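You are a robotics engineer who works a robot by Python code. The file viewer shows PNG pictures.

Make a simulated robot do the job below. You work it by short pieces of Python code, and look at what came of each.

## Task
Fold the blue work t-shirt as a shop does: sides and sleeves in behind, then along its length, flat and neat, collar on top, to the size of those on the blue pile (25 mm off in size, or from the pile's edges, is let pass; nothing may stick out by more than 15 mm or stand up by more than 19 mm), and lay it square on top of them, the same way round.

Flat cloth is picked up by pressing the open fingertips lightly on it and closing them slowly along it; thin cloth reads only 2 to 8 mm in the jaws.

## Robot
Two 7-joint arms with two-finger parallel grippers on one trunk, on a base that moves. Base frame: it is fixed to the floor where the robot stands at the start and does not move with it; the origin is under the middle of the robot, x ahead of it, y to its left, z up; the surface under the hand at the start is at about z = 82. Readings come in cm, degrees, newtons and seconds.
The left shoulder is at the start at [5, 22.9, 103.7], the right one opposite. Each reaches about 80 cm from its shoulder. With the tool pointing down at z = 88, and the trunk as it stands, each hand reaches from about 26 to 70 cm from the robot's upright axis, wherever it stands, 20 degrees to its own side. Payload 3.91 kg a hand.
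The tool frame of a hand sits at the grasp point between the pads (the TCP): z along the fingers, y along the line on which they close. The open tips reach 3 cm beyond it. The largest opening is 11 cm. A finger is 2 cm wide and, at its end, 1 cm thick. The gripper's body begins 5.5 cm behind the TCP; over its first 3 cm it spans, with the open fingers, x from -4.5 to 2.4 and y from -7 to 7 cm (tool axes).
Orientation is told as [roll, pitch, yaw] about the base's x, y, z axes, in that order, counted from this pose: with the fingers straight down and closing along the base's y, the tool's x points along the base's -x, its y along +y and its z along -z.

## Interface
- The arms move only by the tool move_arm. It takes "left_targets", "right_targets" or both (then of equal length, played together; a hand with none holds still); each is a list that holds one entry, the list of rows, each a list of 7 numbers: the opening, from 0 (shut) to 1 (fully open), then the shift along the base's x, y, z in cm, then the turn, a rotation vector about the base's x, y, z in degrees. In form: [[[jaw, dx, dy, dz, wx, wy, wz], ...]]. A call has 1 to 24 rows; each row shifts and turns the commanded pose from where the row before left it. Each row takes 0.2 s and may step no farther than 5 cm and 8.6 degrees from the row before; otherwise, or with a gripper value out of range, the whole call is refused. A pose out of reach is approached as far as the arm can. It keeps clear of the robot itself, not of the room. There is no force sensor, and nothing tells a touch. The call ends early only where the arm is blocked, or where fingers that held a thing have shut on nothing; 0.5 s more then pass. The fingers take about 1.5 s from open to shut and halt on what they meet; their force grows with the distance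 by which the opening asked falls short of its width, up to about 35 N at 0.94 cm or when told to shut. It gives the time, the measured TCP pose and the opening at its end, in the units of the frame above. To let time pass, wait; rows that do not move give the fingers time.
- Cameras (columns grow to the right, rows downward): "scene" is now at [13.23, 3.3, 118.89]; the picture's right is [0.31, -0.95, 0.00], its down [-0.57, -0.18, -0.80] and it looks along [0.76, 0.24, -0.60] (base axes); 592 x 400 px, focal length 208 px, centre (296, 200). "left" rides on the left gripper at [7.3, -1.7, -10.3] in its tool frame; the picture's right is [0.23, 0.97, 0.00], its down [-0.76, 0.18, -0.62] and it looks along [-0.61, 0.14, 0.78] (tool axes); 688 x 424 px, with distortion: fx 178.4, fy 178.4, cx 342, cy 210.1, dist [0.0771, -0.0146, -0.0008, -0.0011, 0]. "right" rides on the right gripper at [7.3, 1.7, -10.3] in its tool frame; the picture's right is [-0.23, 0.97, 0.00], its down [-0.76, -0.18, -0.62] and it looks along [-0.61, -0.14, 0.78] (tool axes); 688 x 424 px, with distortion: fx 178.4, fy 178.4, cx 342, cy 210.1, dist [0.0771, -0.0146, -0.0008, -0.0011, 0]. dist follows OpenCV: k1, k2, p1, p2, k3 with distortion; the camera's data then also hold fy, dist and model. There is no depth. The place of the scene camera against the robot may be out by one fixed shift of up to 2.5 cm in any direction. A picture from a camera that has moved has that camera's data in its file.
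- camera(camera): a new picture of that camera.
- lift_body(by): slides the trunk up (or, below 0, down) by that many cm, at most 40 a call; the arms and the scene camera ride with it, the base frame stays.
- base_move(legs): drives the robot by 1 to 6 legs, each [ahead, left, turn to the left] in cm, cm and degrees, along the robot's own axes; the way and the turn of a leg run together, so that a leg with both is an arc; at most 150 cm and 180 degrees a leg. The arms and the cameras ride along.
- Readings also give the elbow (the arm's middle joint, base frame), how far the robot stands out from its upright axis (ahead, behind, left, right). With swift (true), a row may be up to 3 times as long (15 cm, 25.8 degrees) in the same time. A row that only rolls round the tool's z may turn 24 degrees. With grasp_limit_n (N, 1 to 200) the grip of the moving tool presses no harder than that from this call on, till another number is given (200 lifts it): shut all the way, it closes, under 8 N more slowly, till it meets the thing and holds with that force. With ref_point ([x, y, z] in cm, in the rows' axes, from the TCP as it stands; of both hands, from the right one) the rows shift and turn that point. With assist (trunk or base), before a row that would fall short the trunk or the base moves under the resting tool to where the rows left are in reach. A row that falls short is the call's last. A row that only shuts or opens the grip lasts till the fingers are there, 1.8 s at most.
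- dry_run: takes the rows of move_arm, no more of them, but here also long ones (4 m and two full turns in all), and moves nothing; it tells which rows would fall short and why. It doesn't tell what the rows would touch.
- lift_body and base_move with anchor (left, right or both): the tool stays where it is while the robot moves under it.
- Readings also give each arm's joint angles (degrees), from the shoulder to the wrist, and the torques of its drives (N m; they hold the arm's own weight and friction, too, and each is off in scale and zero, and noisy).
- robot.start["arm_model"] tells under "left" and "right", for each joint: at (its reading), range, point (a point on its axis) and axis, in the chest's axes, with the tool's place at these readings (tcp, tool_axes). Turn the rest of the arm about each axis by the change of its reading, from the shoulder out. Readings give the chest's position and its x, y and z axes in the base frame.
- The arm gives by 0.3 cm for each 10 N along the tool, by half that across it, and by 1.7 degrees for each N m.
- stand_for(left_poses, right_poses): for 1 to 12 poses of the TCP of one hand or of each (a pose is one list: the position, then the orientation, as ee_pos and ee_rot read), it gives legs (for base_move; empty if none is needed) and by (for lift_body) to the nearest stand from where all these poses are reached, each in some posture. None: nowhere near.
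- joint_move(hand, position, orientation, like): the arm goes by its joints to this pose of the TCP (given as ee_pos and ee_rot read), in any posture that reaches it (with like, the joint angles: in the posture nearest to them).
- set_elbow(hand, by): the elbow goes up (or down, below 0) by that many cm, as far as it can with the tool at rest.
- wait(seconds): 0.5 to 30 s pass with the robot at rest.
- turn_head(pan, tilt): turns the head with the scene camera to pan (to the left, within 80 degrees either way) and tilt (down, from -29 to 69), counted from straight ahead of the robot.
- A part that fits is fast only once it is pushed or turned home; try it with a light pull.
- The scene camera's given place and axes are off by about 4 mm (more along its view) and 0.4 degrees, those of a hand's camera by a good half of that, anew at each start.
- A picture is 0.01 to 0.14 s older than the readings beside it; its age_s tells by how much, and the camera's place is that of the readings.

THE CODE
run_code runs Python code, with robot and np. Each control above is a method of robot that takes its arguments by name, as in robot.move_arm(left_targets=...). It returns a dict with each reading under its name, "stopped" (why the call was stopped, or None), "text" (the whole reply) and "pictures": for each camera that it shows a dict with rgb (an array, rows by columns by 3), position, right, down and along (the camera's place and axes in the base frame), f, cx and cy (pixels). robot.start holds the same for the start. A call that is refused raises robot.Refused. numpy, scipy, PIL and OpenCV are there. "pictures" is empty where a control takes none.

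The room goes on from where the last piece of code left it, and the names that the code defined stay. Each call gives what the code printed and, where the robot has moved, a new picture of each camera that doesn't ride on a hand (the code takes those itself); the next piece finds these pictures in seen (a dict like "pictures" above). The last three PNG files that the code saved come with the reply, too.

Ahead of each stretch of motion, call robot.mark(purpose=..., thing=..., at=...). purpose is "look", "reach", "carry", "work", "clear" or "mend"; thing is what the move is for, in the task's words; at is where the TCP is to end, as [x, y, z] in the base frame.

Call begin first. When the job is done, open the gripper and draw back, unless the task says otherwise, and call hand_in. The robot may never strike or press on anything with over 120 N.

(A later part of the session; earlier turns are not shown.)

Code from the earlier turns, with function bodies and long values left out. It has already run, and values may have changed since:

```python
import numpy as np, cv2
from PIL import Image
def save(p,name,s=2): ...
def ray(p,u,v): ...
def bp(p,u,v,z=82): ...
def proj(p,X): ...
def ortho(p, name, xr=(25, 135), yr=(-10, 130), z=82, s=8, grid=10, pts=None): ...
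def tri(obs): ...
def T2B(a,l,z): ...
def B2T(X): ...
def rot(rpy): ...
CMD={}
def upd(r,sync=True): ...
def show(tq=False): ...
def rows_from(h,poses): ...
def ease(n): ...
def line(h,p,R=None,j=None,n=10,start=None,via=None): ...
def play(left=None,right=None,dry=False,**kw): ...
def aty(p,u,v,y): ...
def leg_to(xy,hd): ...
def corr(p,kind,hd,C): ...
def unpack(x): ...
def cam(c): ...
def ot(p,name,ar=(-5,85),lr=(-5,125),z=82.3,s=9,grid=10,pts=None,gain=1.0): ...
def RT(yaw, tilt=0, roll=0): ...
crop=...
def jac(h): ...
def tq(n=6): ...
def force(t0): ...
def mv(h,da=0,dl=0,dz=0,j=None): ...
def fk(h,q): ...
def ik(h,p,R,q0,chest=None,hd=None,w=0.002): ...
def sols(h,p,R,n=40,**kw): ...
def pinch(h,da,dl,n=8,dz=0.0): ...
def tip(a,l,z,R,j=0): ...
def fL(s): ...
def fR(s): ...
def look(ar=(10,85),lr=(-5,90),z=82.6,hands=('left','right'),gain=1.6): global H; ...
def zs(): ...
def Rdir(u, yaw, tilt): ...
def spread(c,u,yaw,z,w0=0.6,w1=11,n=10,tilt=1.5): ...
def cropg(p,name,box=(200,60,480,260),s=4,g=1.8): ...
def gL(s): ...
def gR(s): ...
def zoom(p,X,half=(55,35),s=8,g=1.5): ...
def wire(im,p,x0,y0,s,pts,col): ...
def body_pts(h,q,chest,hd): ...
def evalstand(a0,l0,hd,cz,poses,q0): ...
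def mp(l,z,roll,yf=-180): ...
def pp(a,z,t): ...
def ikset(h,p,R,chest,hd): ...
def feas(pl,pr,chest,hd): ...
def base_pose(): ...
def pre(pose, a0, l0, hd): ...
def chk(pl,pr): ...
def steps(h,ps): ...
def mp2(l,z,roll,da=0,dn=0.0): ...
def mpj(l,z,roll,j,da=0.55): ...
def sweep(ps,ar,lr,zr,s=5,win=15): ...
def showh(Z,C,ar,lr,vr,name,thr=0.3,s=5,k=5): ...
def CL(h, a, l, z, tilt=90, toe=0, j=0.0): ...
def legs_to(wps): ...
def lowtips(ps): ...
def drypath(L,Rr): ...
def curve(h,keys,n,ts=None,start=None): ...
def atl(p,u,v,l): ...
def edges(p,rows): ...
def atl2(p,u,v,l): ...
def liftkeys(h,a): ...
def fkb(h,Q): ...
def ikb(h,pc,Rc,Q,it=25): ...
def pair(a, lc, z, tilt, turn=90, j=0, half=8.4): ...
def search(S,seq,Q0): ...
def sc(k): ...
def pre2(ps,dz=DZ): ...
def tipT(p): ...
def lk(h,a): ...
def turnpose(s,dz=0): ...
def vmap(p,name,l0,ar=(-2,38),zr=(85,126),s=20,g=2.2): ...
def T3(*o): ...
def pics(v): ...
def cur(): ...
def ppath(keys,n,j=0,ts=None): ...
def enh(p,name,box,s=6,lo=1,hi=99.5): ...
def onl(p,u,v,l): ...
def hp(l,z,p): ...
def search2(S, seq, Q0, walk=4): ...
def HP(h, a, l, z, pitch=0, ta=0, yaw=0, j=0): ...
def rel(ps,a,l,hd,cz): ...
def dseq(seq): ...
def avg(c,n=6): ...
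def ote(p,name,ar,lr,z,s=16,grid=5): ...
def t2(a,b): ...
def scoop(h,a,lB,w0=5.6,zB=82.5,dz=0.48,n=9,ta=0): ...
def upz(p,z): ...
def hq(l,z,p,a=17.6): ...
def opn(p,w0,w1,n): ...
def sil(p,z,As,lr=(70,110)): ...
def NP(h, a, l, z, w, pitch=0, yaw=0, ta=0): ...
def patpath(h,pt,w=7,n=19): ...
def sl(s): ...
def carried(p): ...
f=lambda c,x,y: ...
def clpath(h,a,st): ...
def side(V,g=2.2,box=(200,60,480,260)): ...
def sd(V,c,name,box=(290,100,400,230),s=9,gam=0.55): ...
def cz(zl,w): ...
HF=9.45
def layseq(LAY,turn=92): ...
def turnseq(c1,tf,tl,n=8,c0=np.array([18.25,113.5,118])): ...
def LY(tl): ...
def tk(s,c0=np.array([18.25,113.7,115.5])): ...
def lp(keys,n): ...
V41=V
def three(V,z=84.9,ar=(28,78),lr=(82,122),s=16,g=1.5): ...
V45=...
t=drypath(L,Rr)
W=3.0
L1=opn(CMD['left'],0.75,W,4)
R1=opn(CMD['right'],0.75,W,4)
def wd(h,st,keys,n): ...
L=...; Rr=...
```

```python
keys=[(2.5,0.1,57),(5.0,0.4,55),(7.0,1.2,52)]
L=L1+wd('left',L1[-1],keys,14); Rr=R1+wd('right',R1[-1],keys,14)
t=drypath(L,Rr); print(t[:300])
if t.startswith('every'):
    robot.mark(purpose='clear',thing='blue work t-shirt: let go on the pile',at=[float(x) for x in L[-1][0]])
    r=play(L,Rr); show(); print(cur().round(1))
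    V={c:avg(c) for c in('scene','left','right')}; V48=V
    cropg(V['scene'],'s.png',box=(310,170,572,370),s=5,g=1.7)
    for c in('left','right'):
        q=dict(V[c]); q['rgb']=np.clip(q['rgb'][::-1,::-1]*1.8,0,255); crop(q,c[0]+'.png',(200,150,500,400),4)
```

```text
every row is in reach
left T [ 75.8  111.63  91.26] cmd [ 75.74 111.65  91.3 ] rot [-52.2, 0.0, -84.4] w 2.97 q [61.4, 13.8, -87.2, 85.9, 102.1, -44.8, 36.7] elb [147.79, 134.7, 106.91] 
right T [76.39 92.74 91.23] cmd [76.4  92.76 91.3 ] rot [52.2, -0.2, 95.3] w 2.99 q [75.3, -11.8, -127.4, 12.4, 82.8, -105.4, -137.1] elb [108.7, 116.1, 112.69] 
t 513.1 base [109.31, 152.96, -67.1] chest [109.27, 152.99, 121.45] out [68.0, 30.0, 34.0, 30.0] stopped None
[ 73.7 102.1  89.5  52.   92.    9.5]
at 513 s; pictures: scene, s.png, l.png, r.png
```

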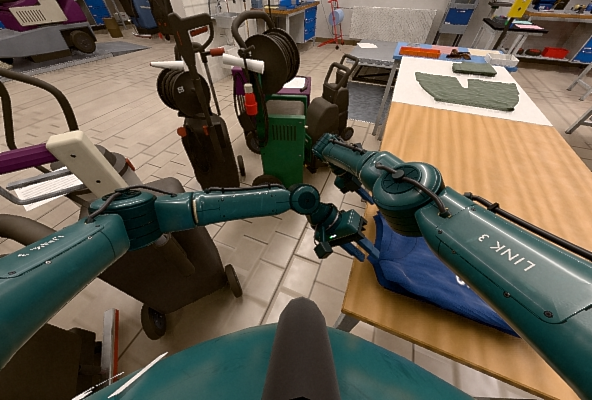

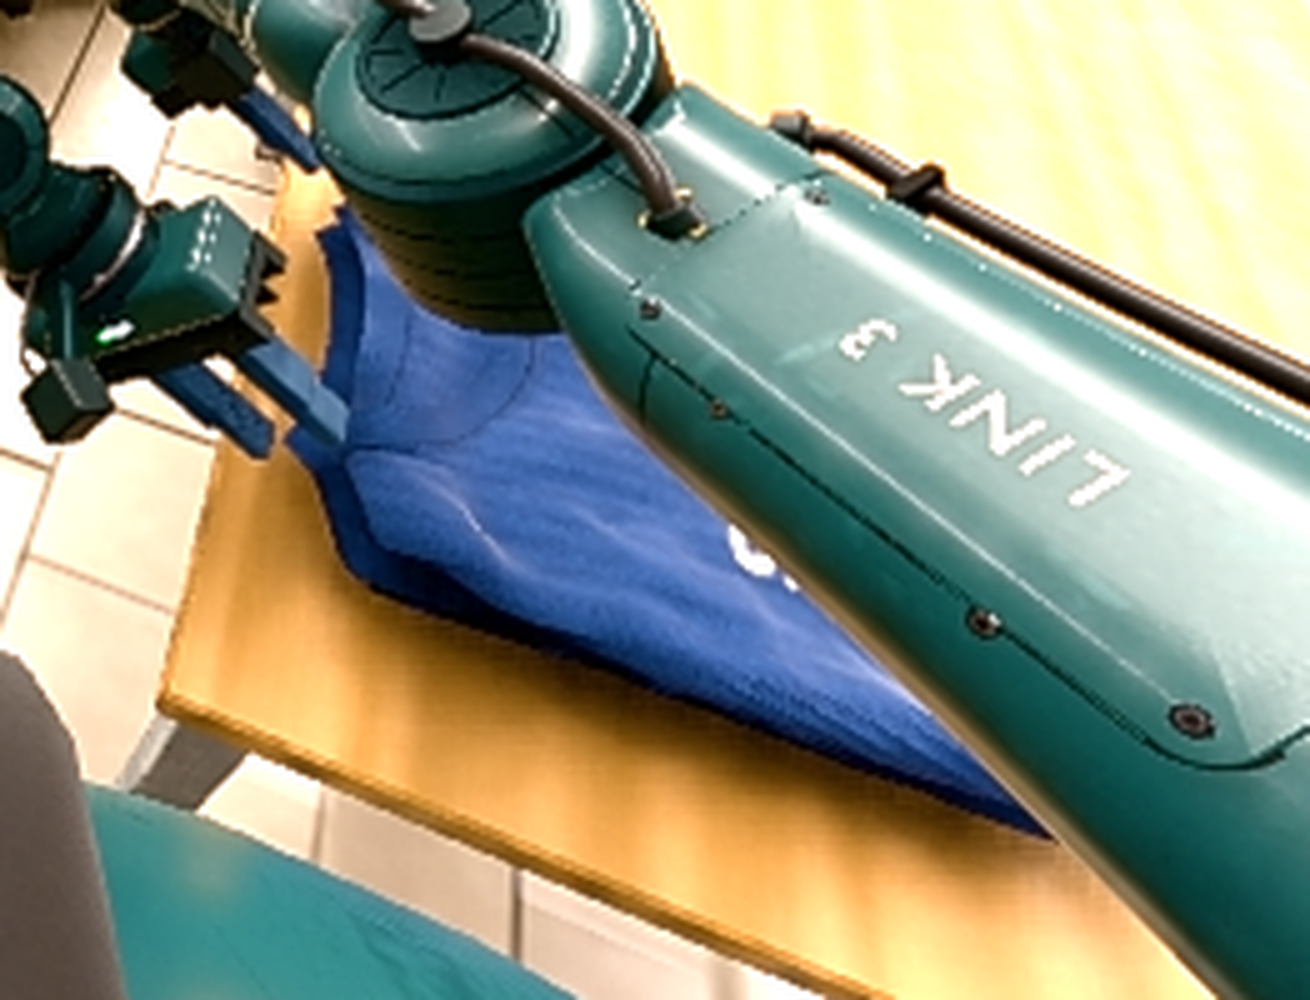

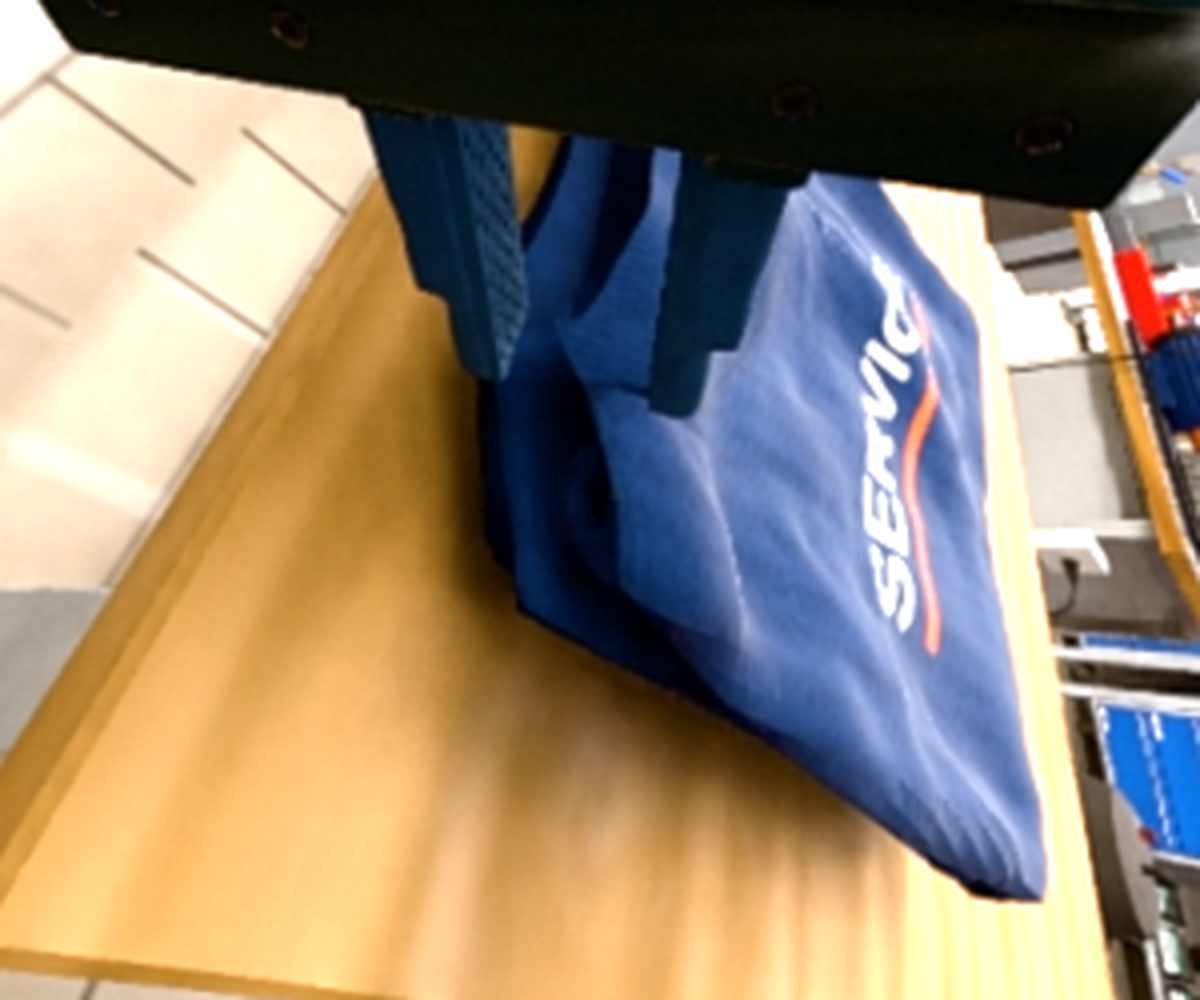

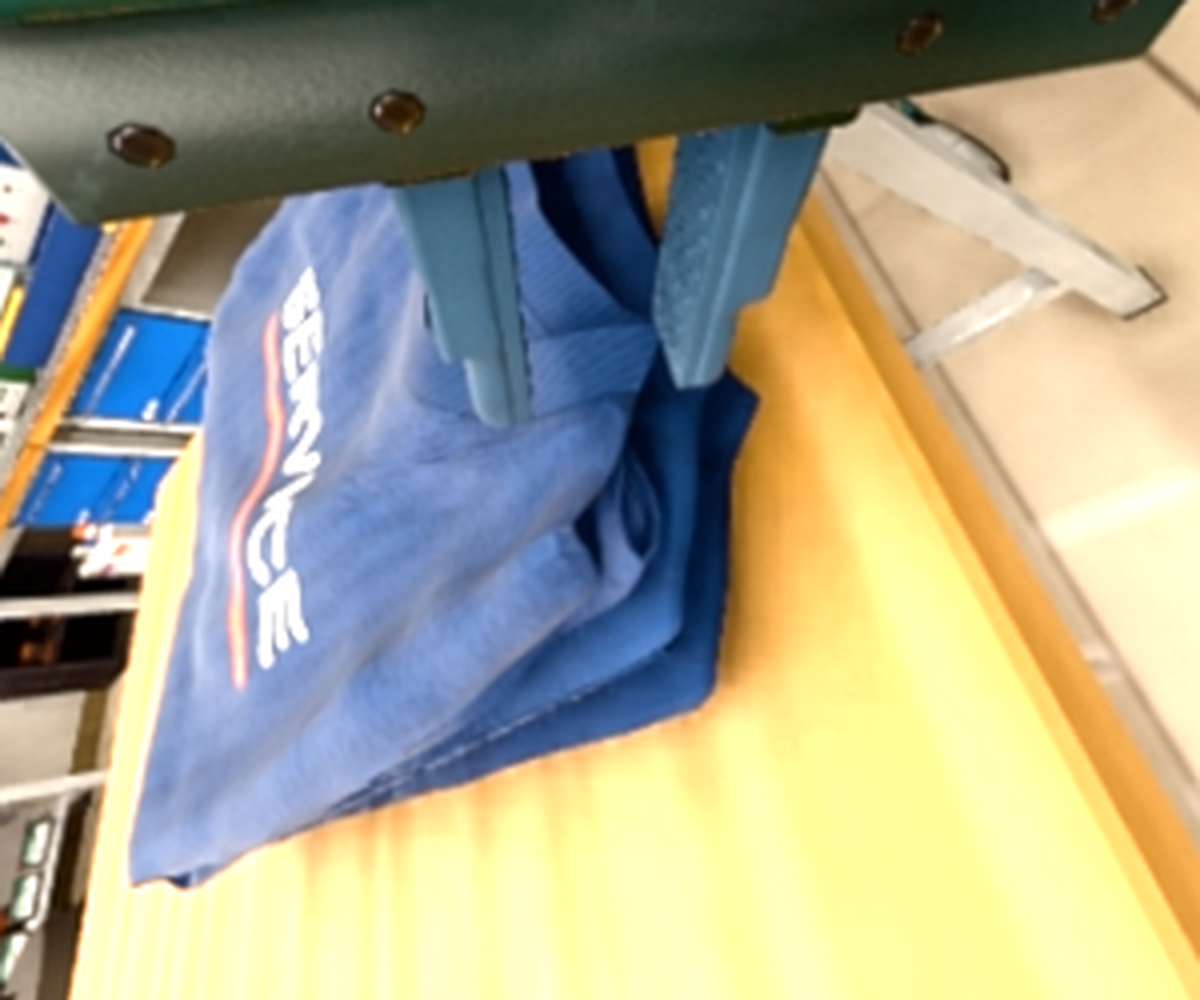

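```python
L,Rr=ppath([(73.9,102.1,93.5,46,92,HF),(70,102,100,30,92,HF+0.6)],12,j=W/11)
t=drypath(L,Rr); print(t[:300])
if t.startswith('every'):
    robot.mark(purpose='clear',thing='blue work t-shirt',at=[float(x) for x in L[-1][0]])
    r=play(L,Rr); show(); print(cur().round(1))
    V={c:avg(c) for c in('scene','left','right')}; V49=V
    three(V,z=87.2)
    for c in('left','right'):
        q=dict(V[c]); q['rgb']=np.clip(q['rgb'][::-1,::-1]*1.7,0,255); crop(q,c[0]+'.png',(170,150,520,424),4)
    for c in V: print(c,B2T(np.array(V[c]['position'])).round(1))
```

```text
every row is in reach
left T [ 71.28 112.08 102.56] cmd [ 71.15 112.1  102.6 ] rot [-30.1, 0.2, -84.4] w 2.97 q [85.9, 0.2, -90.2, 88.4, 97.0, -61.5, 68.0] elb [142.69, 128.2, 119.31] 
right T [ 71.91  91.99 102.56] cmd [ 71.85  92.01 102.6 ] rot [30.0, 0.2, 95.6] w 2.99 q [97.3, 22.2, -108.8, 65.4, 87.1, -104.0, -122.0] elb [92.5, 108.6, 124.6] 
t 515.9 base [109.31, 152.97, -67.1] chest [109.3, 152.99, 121.52] out [66.0, 30.0, 30.0, 40.0] stopped None
[ 70. 102. 100.  30.  92.  10.]
scene [ 80.4 140.4 134.2]
left [ 74.6 119.7 112.1]
right [ 75.3  84.8 112.8]
at 516 s; pictures: scene, m.png, l.png, r.png
```

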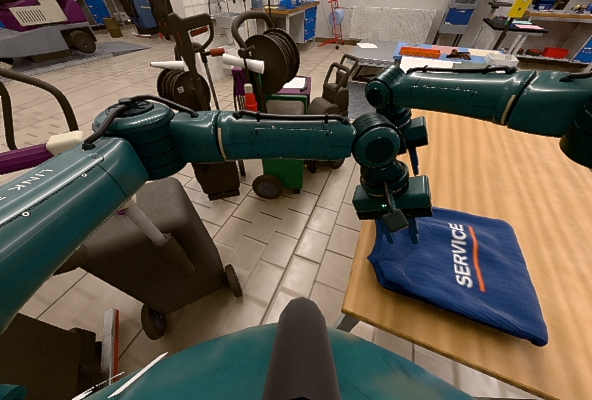

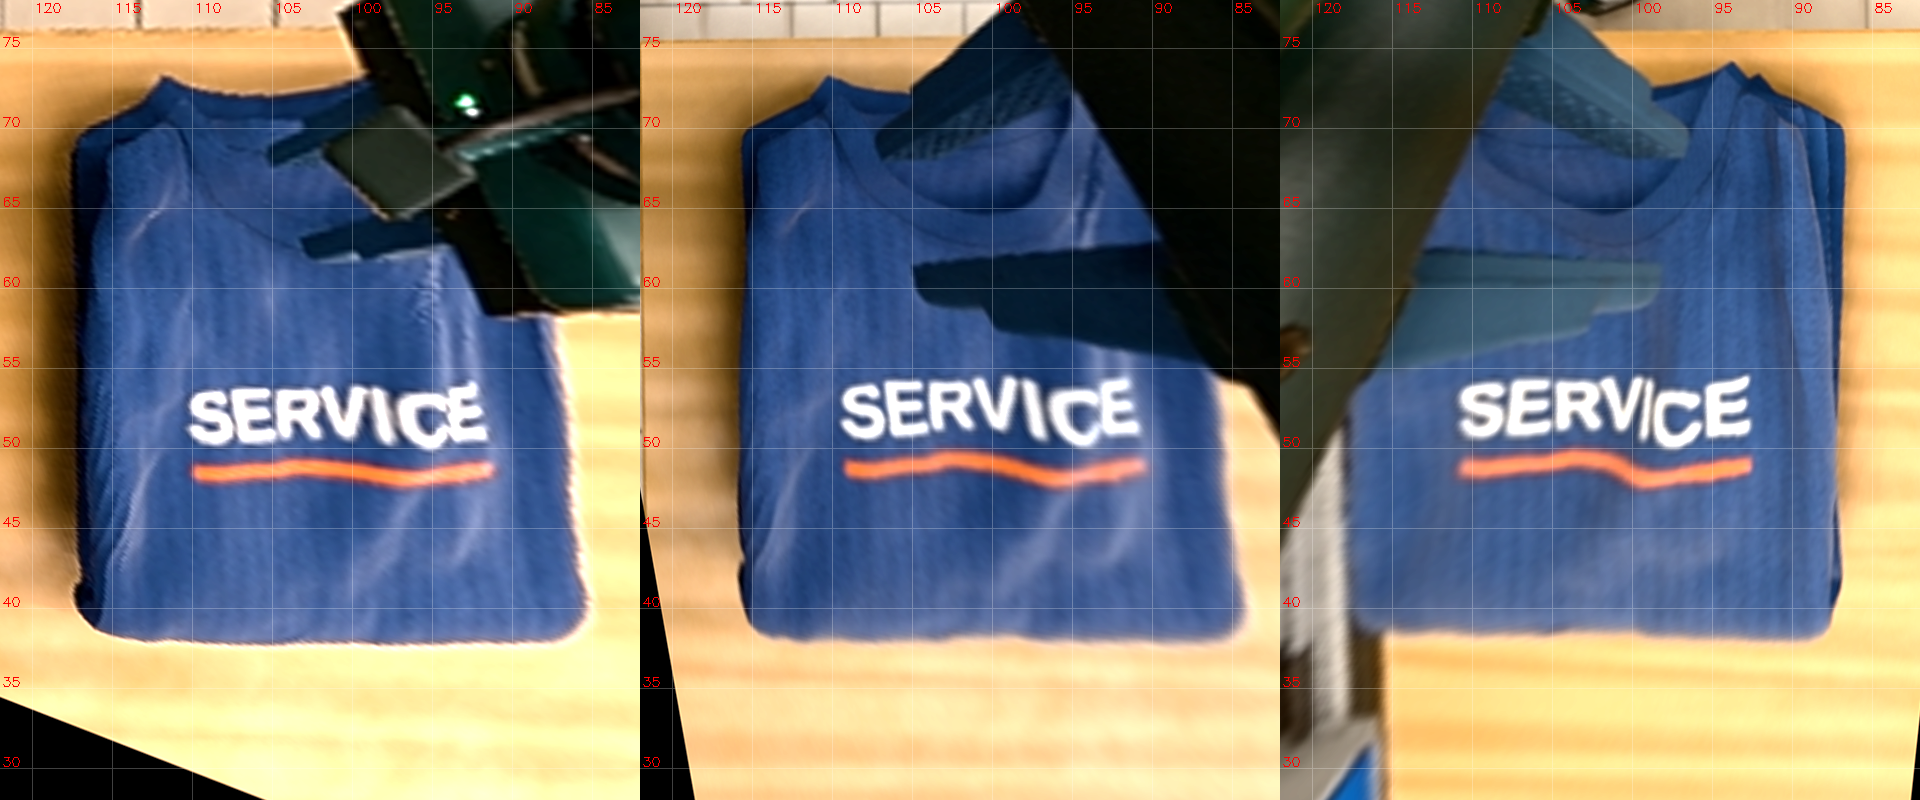

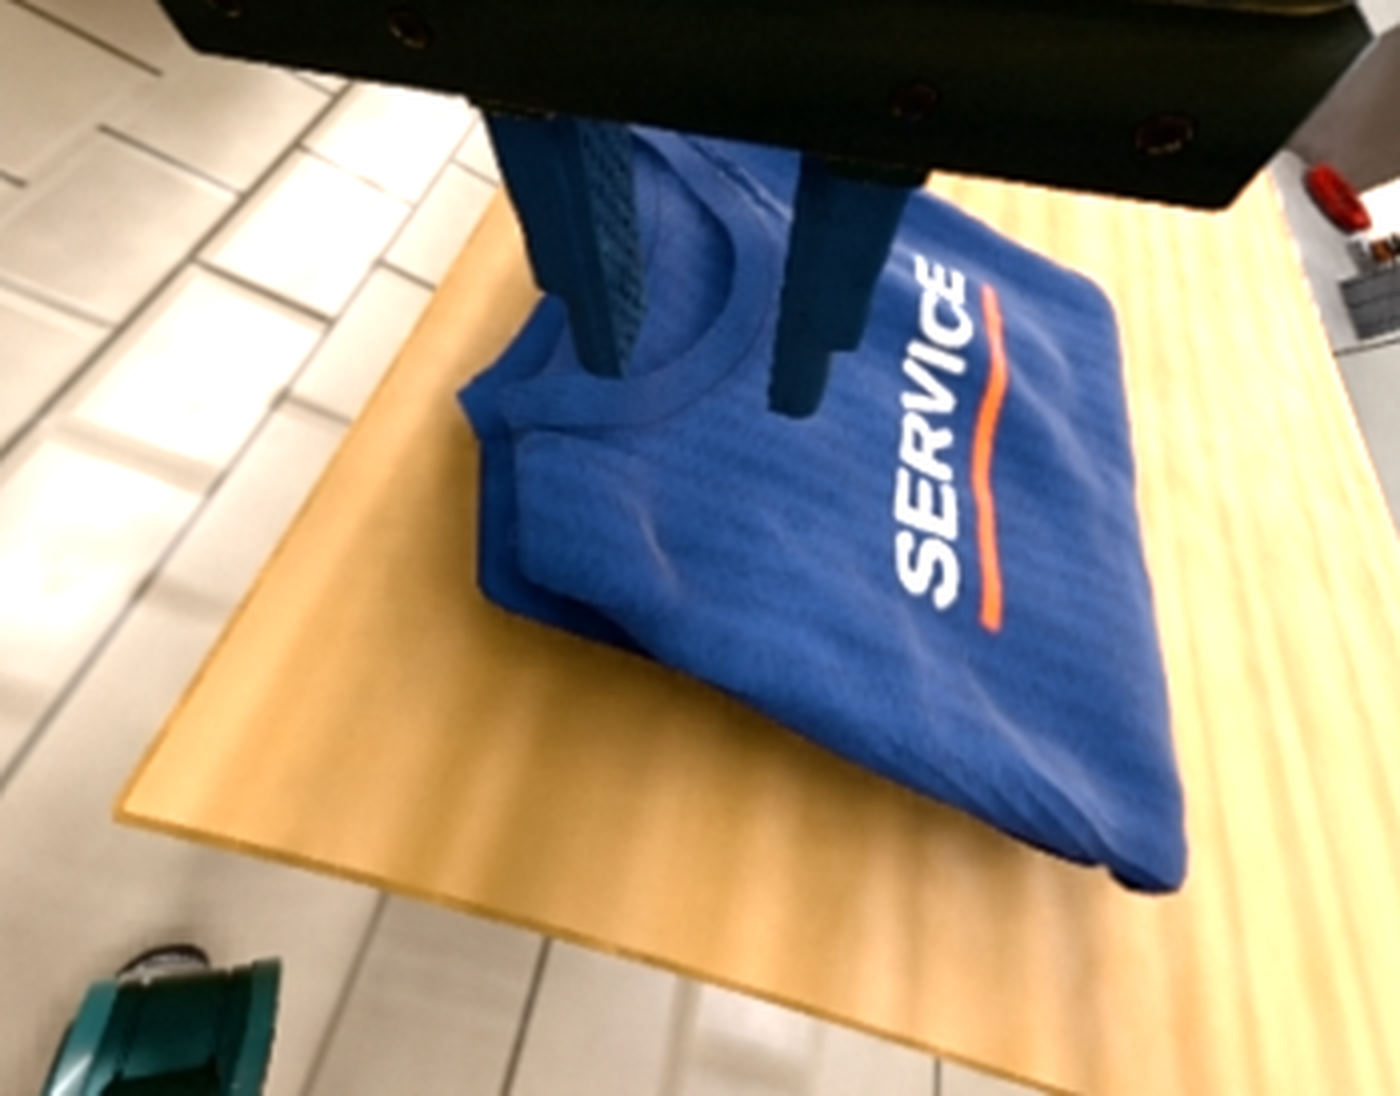

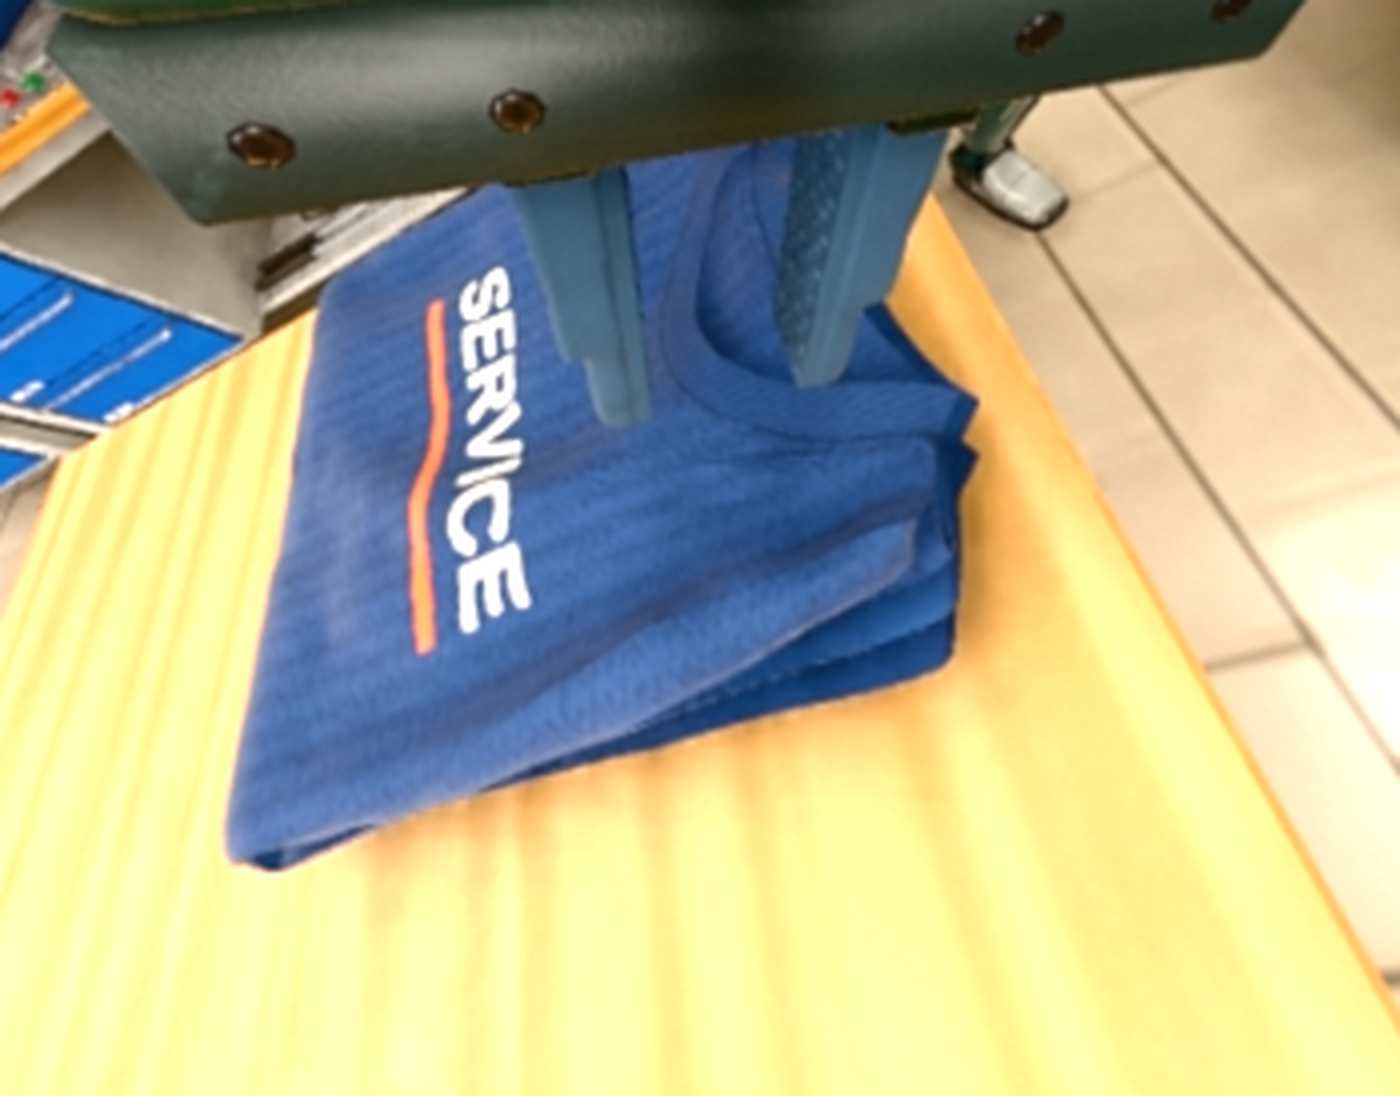

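```python
g48=lambda c,x,y:(V48[c],688-(200+x/4),424-(150+y/4))
g49=lambda c,x,y:(V49[c],688-(170+x/4),424-(150+y/4))
def TT(n_,*o):
    X,e=tri(list(o)); print(n_,B2T(X).round(1),e)
TT('red S',g48('left',933,655),g49('left',990,632),g49('right',437,300),g48('right',273,314))
TT('red E',g48('right',240,688),g49('right',425,654),g49('left',988,286))
TT('neck near',g48('left',556,320),g49('left',497,392))
TT('seam near',g48('left',592,385),g49('left',515,428))
TT('sh corner near',g48('left',618,585),g49('left',522,572))
TT('neck far',g48('right',657,325),g49('right',965,400))
TT('seam far',g48('right',638,392),g49('right',945,437))
TT('sh corner far',g48('right',575,520),g49('right',918,515))
TT('sh corner far2',g48('right',597,580),g49('right',912,567))
TT('pile far corner',g48('right',680,640),g49('right',955,607))
TT('pile near corner',g48('left',517,606),g49('left',481,592))
TT('pile2 far corner',g48('right',712,700),g49('right',950,660))
TT('collar V',g49('left',735,270),g49('right',698,305))
for nm,ps in(('LR',[V49['left'],V49['right']]),('LL',[V48['left'],V49['left']]),('RR',[V48['right'],V49['right']])):
    zz,ss=sweep(ps,(36,74),(86,117),(84.5,91),s=5,win=17)
    print(nm,'l:  ',' '.join('%5.0f'%x for x in np.arange(117,86,-1/5)[5::10]))
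    for i,a_ in list(enumerate(np.arange(74,36,-1/5)))[5::10]:
        print('%7.1f'%a_,' '.join(('%5.1f'%z if s>0.5 else '    .') for z,s in zip(zz[i,5::10],ss[i,5::10])))
```

```text
red S [ 50.  109.7  88.2] [0.14, 0.13, 0.08, 0.07]
red E [50.4 92.1 88.6] [0.04, 0.04, 0.02]
neck near [ 72.1 109.1  86.4] [0.16, 0.16]
seam near [ 71.  110.5  87.3] [0.05, 0.05]
sh corner near [ 68.9 114.6  87.7] [0.09, 0.09]
neck far [73.8 94.1 87.1] [0.17, 0.17]
seam far [72.6 93.1 87.1] [0.03, 0.03]
sh corner far [71.  90.6 88.5] [0.04, 0.04]
sh corner far2 [70.  89.6 87.3] [0.03, 0.03]
pile far corner [70.6 88.2 85.7] [0.12, 0.12]
pile near corner [ 69.3 115.2  85.1] [0.02, 0.02]
pile2 far corner [69.5 87.1 83.9] [0.07, 0.07]
collar V [ 65.6 101.   89.3] [0.05, 0.05]
LR l:     116   114   112   110   108   106   104   102   100    98    96    94    92    90    88
   73.0     .     .  89.9     .     .     .     .     .     .     .     .     .     .     .     .
   71.0     .     .     .     .     .     .     .     .     .     .     .     .     .     .     .
   69.0     .     .     .     .     .     .     .     .     .     .     .  85.7     .     .     .
   67.0     .     .     .     .     .     .  87.8  88.1  88.3     .     .  87.7     .     .     .
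   65.0  87.8     .     .     .  87.5  87.5  87.5  87.7  88.4  88.3     .     .     .     .     .
   63.0     .     .     .     .     .     .     .     .     .     .     .     .     .     .     .
   61.0     .     .     .     .     .     .     .     .     .     .     .     .     .     .     .
   59.0     .     .     .     .     .     .     .     .     .     .     .     .     .     .     .
   57.0     .     .     .     .     .  89.6  89.6  90.5     .     .     .     .     .     .     .
   55.0     .     .     .  88.3  88.0  87.8  87.8  87.8  87.7     .  88.7  88.6  88.1     .     .
   53.0     .     .     .  88.3  88.1  88.0  87.8  87.8  87.8     .  89.0  88.7  88.3  89.3     .
   51.0  88.7     .     .  88.3  88.3  88.3  87.8  87.8  88.9  89.2  89.2  88.9  88.4  88.3     .
   49.0  88.7     .     .  88.3  88.6  88.4  88.3  88.1  89.0  89.2  89.0  88.3     .     .  87.8
   47.0  88.7     .     .     .  87.7  87.5  88.4     .  89.0  89.0  89.2     .  88.9     .     .
   45.0  88.7     .     .  86.8  86.8     .  91.0  91.0  88.9  88.9  89.0  89.0  90.8     .     .
   43.0  88.7     .     .  89.2  85.6  89.0  90.4  88.7  88.7  88.7  89.0  90.1  90.2  89.5     .
   41.0     .     .     .  84.5  87.1  87.1  88.9  88.7  88.7  88.7  89.0  89.2  89.3  88.7  89.2
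   39.0     .     .     .  86.2  86.0     .     .     .  86.9  87.1  87.1  87.4  87.7  87.7     .
   37.0     .  86.8  86.0  86.2  86.0  86.0  85.0  85.0  86.8  86.0  86.9  86.3  86.6  86.6  90.1
LL l:     116   114   112   110   108   106   104   102   100    98    96    94    92    90    88
   73.0  86.6     .     .     .  87.1  87.1     .     .     .     .     .     .     .     .     .
   71.0  84.5     .     .     .     .     .     .     .     .     .     .     .     .     .     .
   69.0  88.1  88.0  87.8     .     .     .     .     .     .     .     .     .     .     .     .
   67.0  87.7  87.8  88.4     .     .     .     .  88.0     .     .     .     .     .     .     .
   65.0  87.4  87.4  88.3     .     .     .     .  88.0     .     .     .     .     .     .     .
   63.0  87.5  88.3  88.3  88.1  88.0     .     .     .     .     .     .     .     .     .     .
   61.0  88.4  88.3  88.0  88.0  88.0     .     .     .     .     .     .     .     .     .     .
   59.0  88.0  88.9  88.7  88.3  88.0  88.0     .     .     .     .     .  85.1     .     .     .
   57.0  86.8  88.9  88.7  88.3     .  87.7     .     .     .     .     .  85.0     .  89.6  88.6
   55.0  85.7  88.6  88.6     .     .  87.7  87.7  87.7  87.7  88.7  88.9  84.8  84.7  89.2  88.1
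   53.0  89.0  88.9  88.6  88.0  88.0     .  87.8  87.7  88.0  88.9  89.0     .  88.6  88.4  88.9
   51.0  88.9  89.0     .  88.1  88.1  88.1  88.0  87.8  88.0  89.0  89.0     .  88.6  88.6  88.9
   49.0  88.7  89.5  89.2  88.3  88.3  88.1  88.0  87.8  88.9  89.0  89.0  89.0  88.9  88.7  89.0
   47.0  88.3  89.5  89.5  89.3  89.2  89.0  88.3  88.9  88.9     .  89.0  89.0  89.0  89.2  89.2
   45.0  87.5  89.3  89.2  89.2  89.0     .  88.7  88.7  88.7     .  88.9  89.0  89.2  89.3  89.5
   43.0  87.1  90.1  89.0  90.7     .     .     .  88.6  88.6  88.7  88.9     .  89.2  89.3  89.6
   41.0  86.0  89.0  89.0  90.7     .     .     .     .     .     .  88.7  88.9  89.0  89.2     .
   39.0  85.9  89.0  89.2  89.2  89.0  89.0  89.0  89.0     .     .  90.4  89.0  89.0     .     .
   37.0  85.3  85.3  89.6  89.2  89.2  89.2  89.2  89.0  89.0     .  86.2     .     .     .  86.2
RR l:     116   114   112   110   108   106   104   102   100    98    96    94    92    90    88
   73.0     .  85.3     .     .     .     .     .     .     .  87.1  86.8  86.9     .     .  84.8
   71.0     .  90.8     .     .     .     .     .     .     .  87.1  86.9  87.1     .     .     .
   69.0  88.9  90.8     .     .     .     .     .     .     .     .     .  87.5  88.4  88.7  86.9
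   67.0     .     .     .     .     .     .     .     .     .     .     .  87.8  88.0  88.4  86.9
   65.0     .     .     .     .     .     .     .     .     .     .  88.3  87.7  87.7  87.8  87.5
   63.0     .     .     .     .     .     .  84.5     .     .     .  88.3  87.5  87.5  86.9  87.4
   61.0     .     .     .     .     .     .     .     .     .     .  88.1  88.0  87.8  88.1  88.1
   59.0  88.3     .     .     .  89.6  89.5  89.3     .     .     .  88.4  88.1  87.8  87.7  89.0
   57.0     .     .     .     .     .     .     .     .     .     .  88.4  88.3  88.0  89.0  89.0
   55.0  91.0     .     .  88.0  87.8  87.5  87.7  87.7  87.5     .  89.0  88.4  88.3  89.2  88.9
   53.0  91.0     .  88.1  88.0  88.0  87.7  87.7  87.7  87.7     .  89.0  88.4  88.4  88.6     .
   51.0  89.9     .     .  88.1  88.1  88.0  87.8  87.7     .     .  89.0  88.7  88.6  88.6     .
   49.0     .     .  88.1  88.3  88.3  88.1  88.0     .     .     .  89.0  88.9  88.6  88.7  89.2
   47.0  85.6     .     .  88.3  88.4  88.1  88.0  88.0     .     .  88.7  88.9  88.6  88.6  88.7
   45.0  85.4     .  88.6     .  88.6  88.3  88.3     .     .  88.6  88.7  88.7  88.7  88.7  88.0
   43.0     .     .     .     .  88.6  88.4  88.4  88.4  88.4  88.6  88.7  88.9  88.9  89.2  87.5
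   41.0     .     .     .  86.2     .  88.3  88.3  89.8  89.8  88.4  88.6  88.7  89.0  89.2  87.2
   39.0     .     .     .     .     .     .  88.9  88.9  88.9  88.7  88.7  88.9  89.0  89.0     .
   37.0     .     .     .     .  86.0  86.2  86.0  88.9  88.9  88.9  88.9  88.9  88.9  90.8  90.8
at 516 s; pictures: none, as the robot has not moved
```

```python
def RP(a,l,z,w,pitch):  # right hand, jaws along a, camera on the far side; z is the lowest corner of the tips
    return tip(a,l-np.cos(np.radians(pitch))*0.8,z+np.sin(np.radians(pitch))*0.8,rot([0,0,3.4-90+2])*rot([0,-pitch,0])*rot([0,0,180]),w/11)
def LP(a,l,z,w,pitch):
    return NP('left',a,l-np.cos(np.radians(pitch))*0.8,z+np.sin(np.radians(pitch))*0.8,w,pitch,2)
for pt in(20,35,45):
    Rr=[RP(64,90.8,93,8,pt),RP(64,90.8,86.5,8,pt),RP(64,90.8,92,8,pt)]
    for l in(89.8,96.5,105,112.8): Rr+=[RP(44.6,l,92,7,pt),RP(44.6,l,86.2,7,pt),RP(44.6,l,92,7,pt)]
    L=[LP(72,116,98,7,15)]*3+[LP(66,115,95,7,20)]*9+[LP(62,112.8,92,7,25),LP(62,112.8,86.3,7,25),LP(62,112.8,92,7,25)]
    print(pt,drypath(L,Rr)[:500]); chk(L*1,Rr)
```

```text
20 left hand would fall short: row 13, 14, 15 (row 13: joint 2 at its end (1 is at the shoulder); short by 4.4 cm and 5.0 degrees; no clear posture reaches the last pose from here; it does with the base -7.1 cm ahead and -7.1 to the left; it does with the tool turned by [-1.0, 14.0, -6.0] degrees about the base axes; with assist the robot looks for a place from which the rows are in reach)
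arm gap [11, 12, 12, 13, 9, 9, 5]
35 left hand would fall short: row 13, 14, 15 (row 13: joint 2 at its end (1 is at the shoulder); short by 4.4 cm and 5.0 degrees; no clear posture reaches the last pose from here; it does with the base -7.1 cm ahead and -7.1 to the left; it does with the tool turned by [-1.0, 14.0, -6.0] degrees about the base axes; with assist the robot looks for a place from which the rows are in reach)
right hand would fall short: row 13, 15 (row 13: joint 4 at its end (1 is at the shoulder); short by 0.9 cm an
arm gap [7, 13, 13, 12, 8, 8, 5]
45 left hand would fall short: row 13, 14, 15 (row 13: joint 2 at its end (1 is at the shoulder); short by 4.4 cm and 5.0 degrees; no clear posture reaches the last pose from here; it does with the base -7.1 cm ahead and -7.1 to the left; it does with the tool turned by [-1.0, 14.0, -6.0] degrees about the base axes; with assist the robot looks for a place from which the rows are in reach)
right hand would fall short: row 13, 15 (row 13: joint 4 at its end (1 is at the shoulder); short by 1.9 cm an
arm gap [6, 13, 13, 11, 8, 8, 6]
at 516 s; pictures: scene
```

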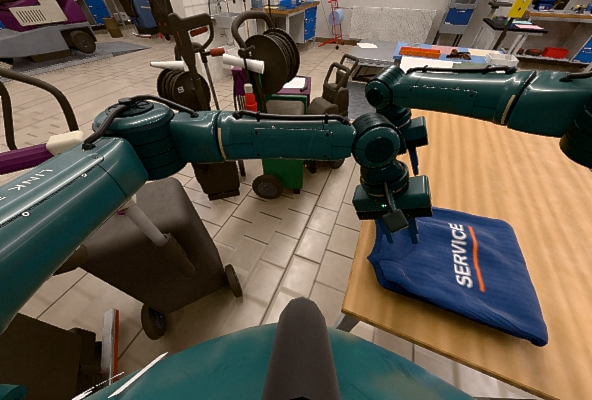

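```python
T0=tq()
Rr=curve('right',[RP(64.5,90.9,93,9,20),RP(62.8,90.6,89,9.5,20),RP(62.8,90.6,86.7,9.5,20)],14,ts=[0,.5,.75,1])
pl=pair(82,106,96,38,92,0.6,HF)[0]
L=curve('left',[pl],14)
t=drypath(L,Rr); print(t[:300])
if t.startswith('every'):
    robot.mark(purpose='work',thing='blue work t-shirt: pat it flat on the pile',at=[float(x) for x in Rr[-1][0]])
    r=play(L,Rr); show(); print(force(T0)); T1=tq()
    V={c:avg(c) for c in('scene','left','right')}; V50=V
    for c in('left','right'):
        q=dict(V[c]); q['rgb']=np.clip(q['rgb'][::-1,::-1]*1.7,0,255); crop(q,c[0]+'.png',(170,130,520,424),4)
```

```text
every row is in reach
left T [ 83.53 115.52  98.3 ] cmd [ 83.52 115.51  98.36] rot [-37.9, 0.0, -84.3] w 6.57 q [76.8, 26.5, -89.9, 105.6, 97.7, -55.0, 55.0] elb [154.29, 136.4, 115.01] 
right T [62.77 90.82 89.82] cmd [62.76 90.87 89.79] rot [-0.1, 20.2, 95.5] w 9.43 q [85.7, 54.9, -109.4, 93.1, 66.0, -57.5, -113.6] elb [75.39, 112.2, 119.41] 
t 519.0 base [109.31, 152.96, -67.1] chest [109.28, 153.01, 121.53] out [58.0, 30.0, 40.0, 54.0] stopped None
{'left': array([1.5, 0.3, 0.6]), 'right': array([ 2.8, -2.1,  6.6])}
at 519 s; pictures: scene, l.png, r.png
```

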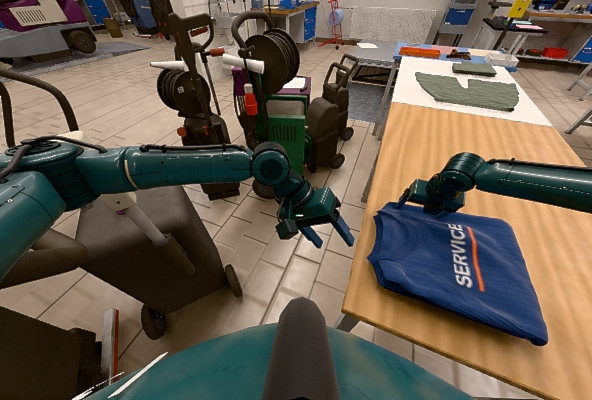

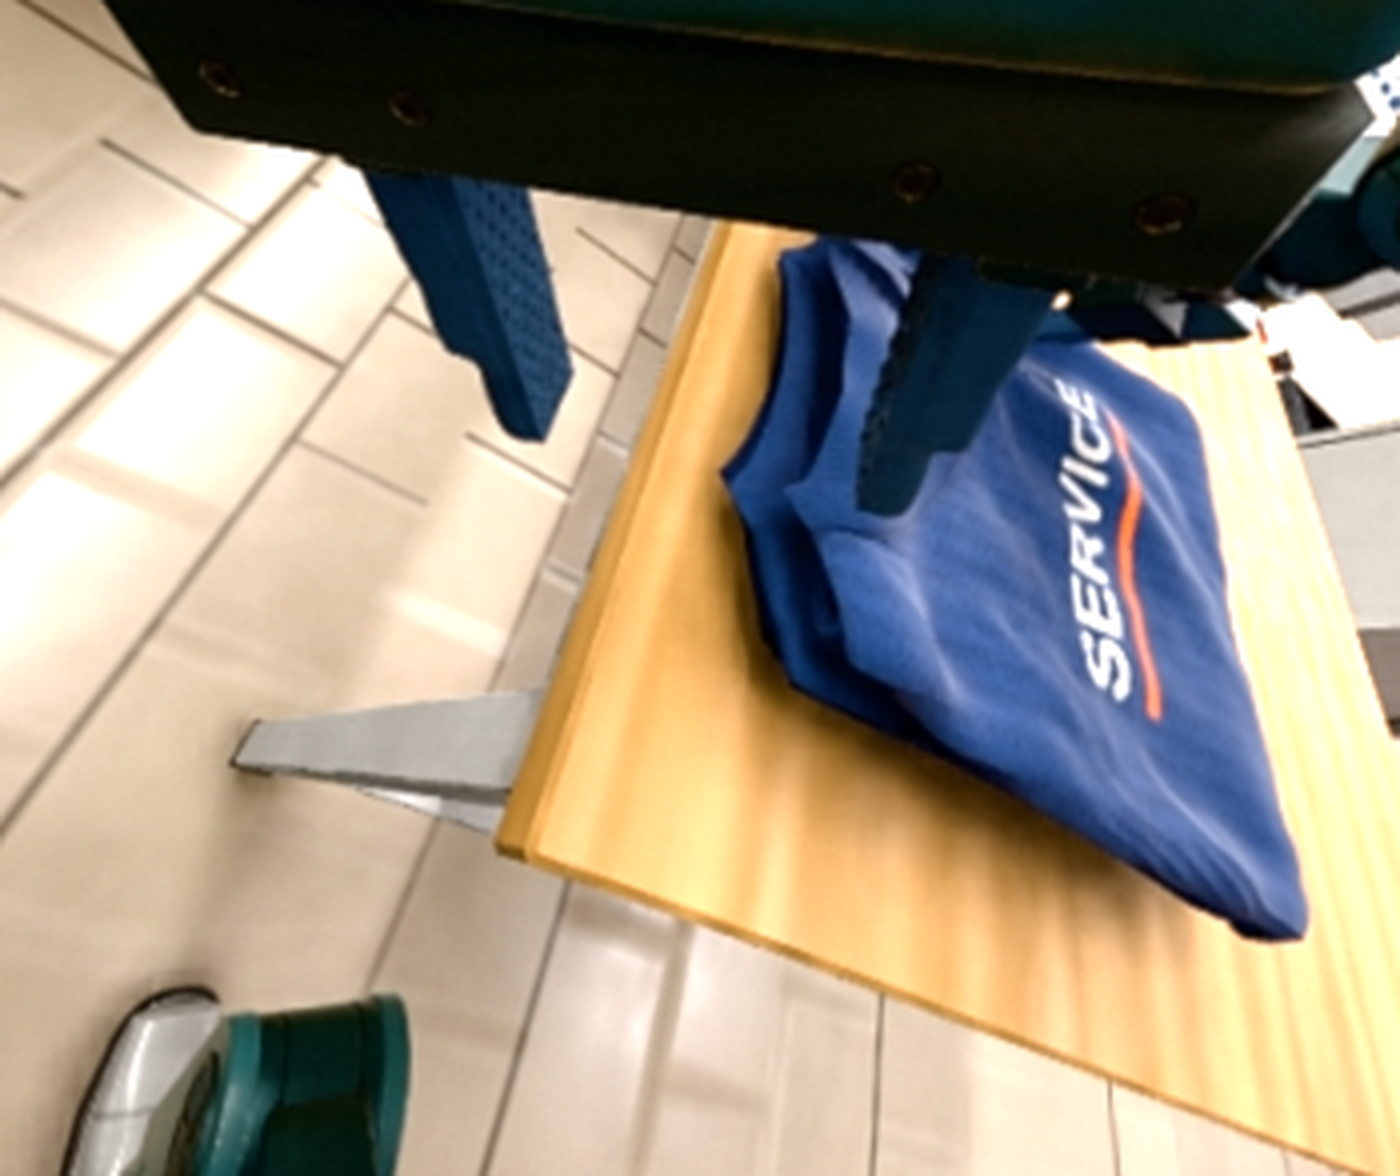

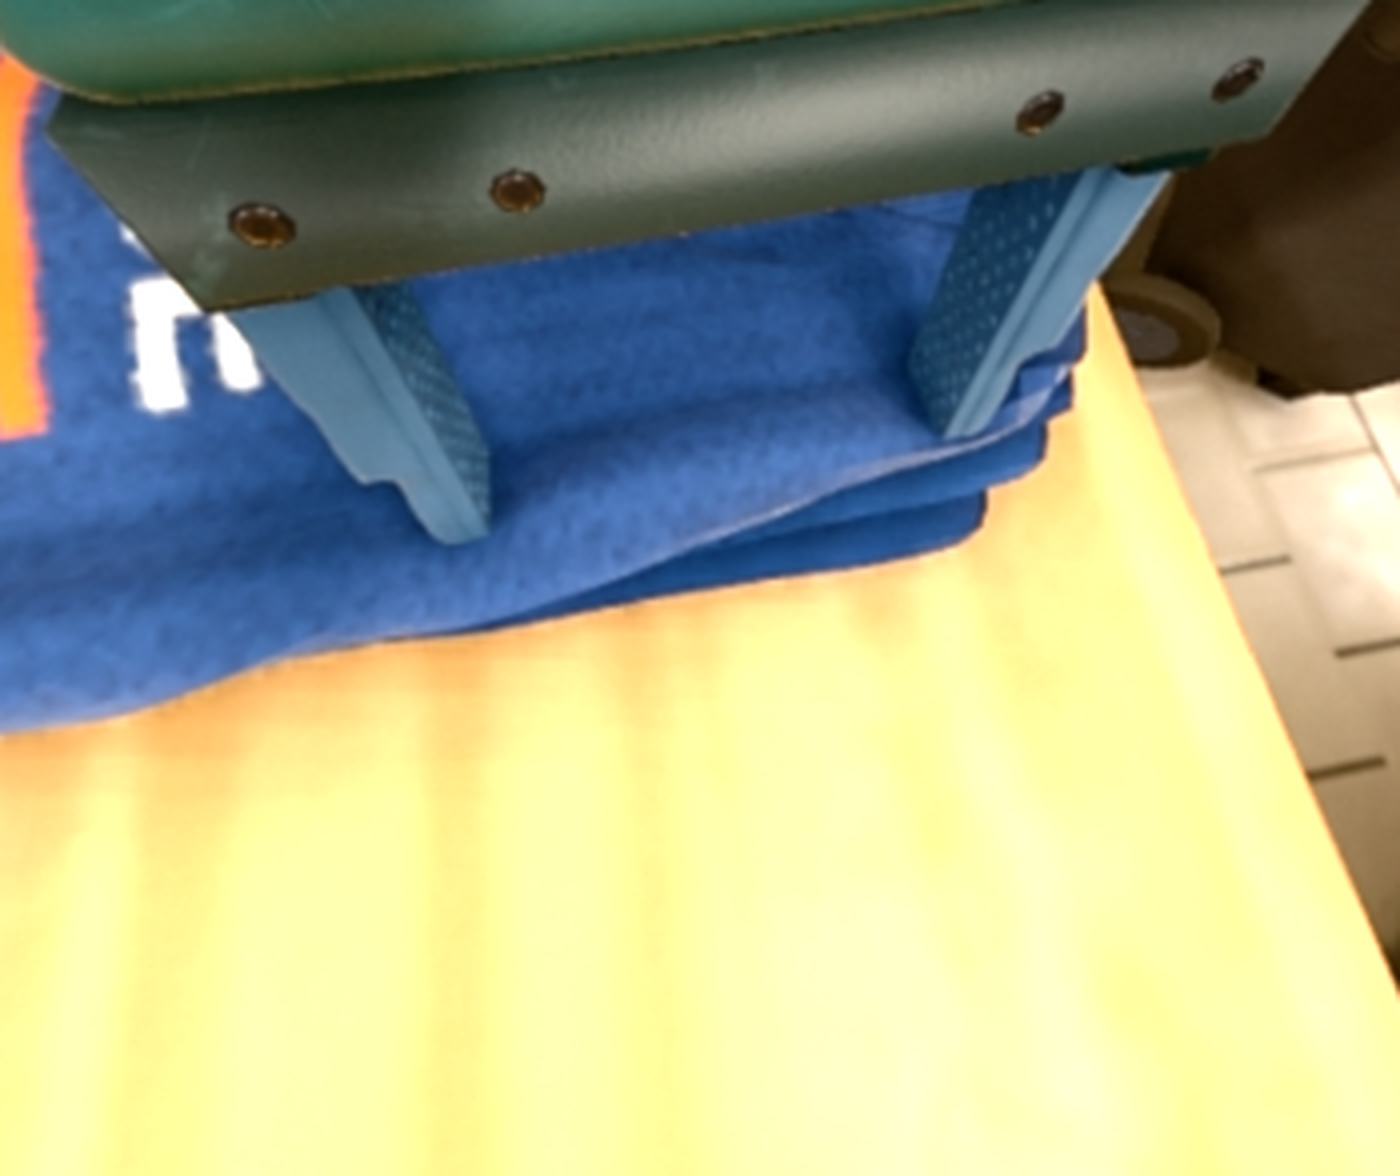

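```python
r=play(None,[RP(62.8,90.6,86.3,9.5,20)]*2); show(); print(force(T1))
Rr=curve('right',[RP(62.8,90.6,89.5,9.5,20),RP(54,90.1,92,8,20),RP(44.8,89.8,90,7,20),RP(44.7,89.8,86.2,7,20)],16,ts=[0,.2,.48,.76,1])
print(steps('right',Rr))
r=play(None,Rr); show()
V={c:avg(c) for c in('scene','left','right')}; V51=V
for c in('left','right'):
    q=dict(V[c]); q['rgb']=np.clip(q['rgb'][::-1,::-1]*1.7,0,255); crop(q,c[0]+'.png',(170,130,560,424),4)
```

```text
left T [ 83.53 115.52  98.29] cmd [ 83.52 115.51  98.36] rot [-37.8, 0.1, -84.3] w 6.57 q [76.8, 26.4, -89.9, 105.6, 97.8, -55.0, 55.0] elb [154.29, 136.4, 115.01] 
right T [62.77 90.8  89.5 ] cmd [62.76 90.87 89.39] rot [-0.1, 20.2, 95.5] w 9.41 q [85.3, 54.8, -109.5, 92.9, 65.7, -57.1, -113.5] elb [75.42, 112.18, 119.28] 
t 521.3 base [109.31, 152.96, -67.1] chest [109.28, 153.0, 121.53] out [58.0, 30.0, 40.0, 54.0] stopped None
{'left': array([ 0.4, -1. , -0.7]), 'right': array([-1. ,  0.1,  1.4])}
(np.float64(3.23), np.float64(0.0))
left T [ 83.53 115.53  98.3 ] cmd [ 83.52 115.51  98.36] rot [-37.8, 0.1, -84.3] w 6.57 q [76.9, 26.4, -89.9, 105.6, 97.8, -55.1, 55.1] elb [154.29, 136.4, 115.01] 
right T [44.74 90.01 89.51] cmd [44.66 90.07 89.29] rot [-0.3, 20.1, 95.1] w 6.89 q [86.8, 75.2, -112.4, 87.6, 77.0, -47.7, -142.1] elb [66.79, 119.01, 120.21] 
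t 524.8 base [109.31, 152.97, -67.1] chest [109.29, 153.02, 121.47] out [52.0, 30.0, 40.0, 58.0] stopped None
at 525 s; pictures: scene, l.png, r.png
```

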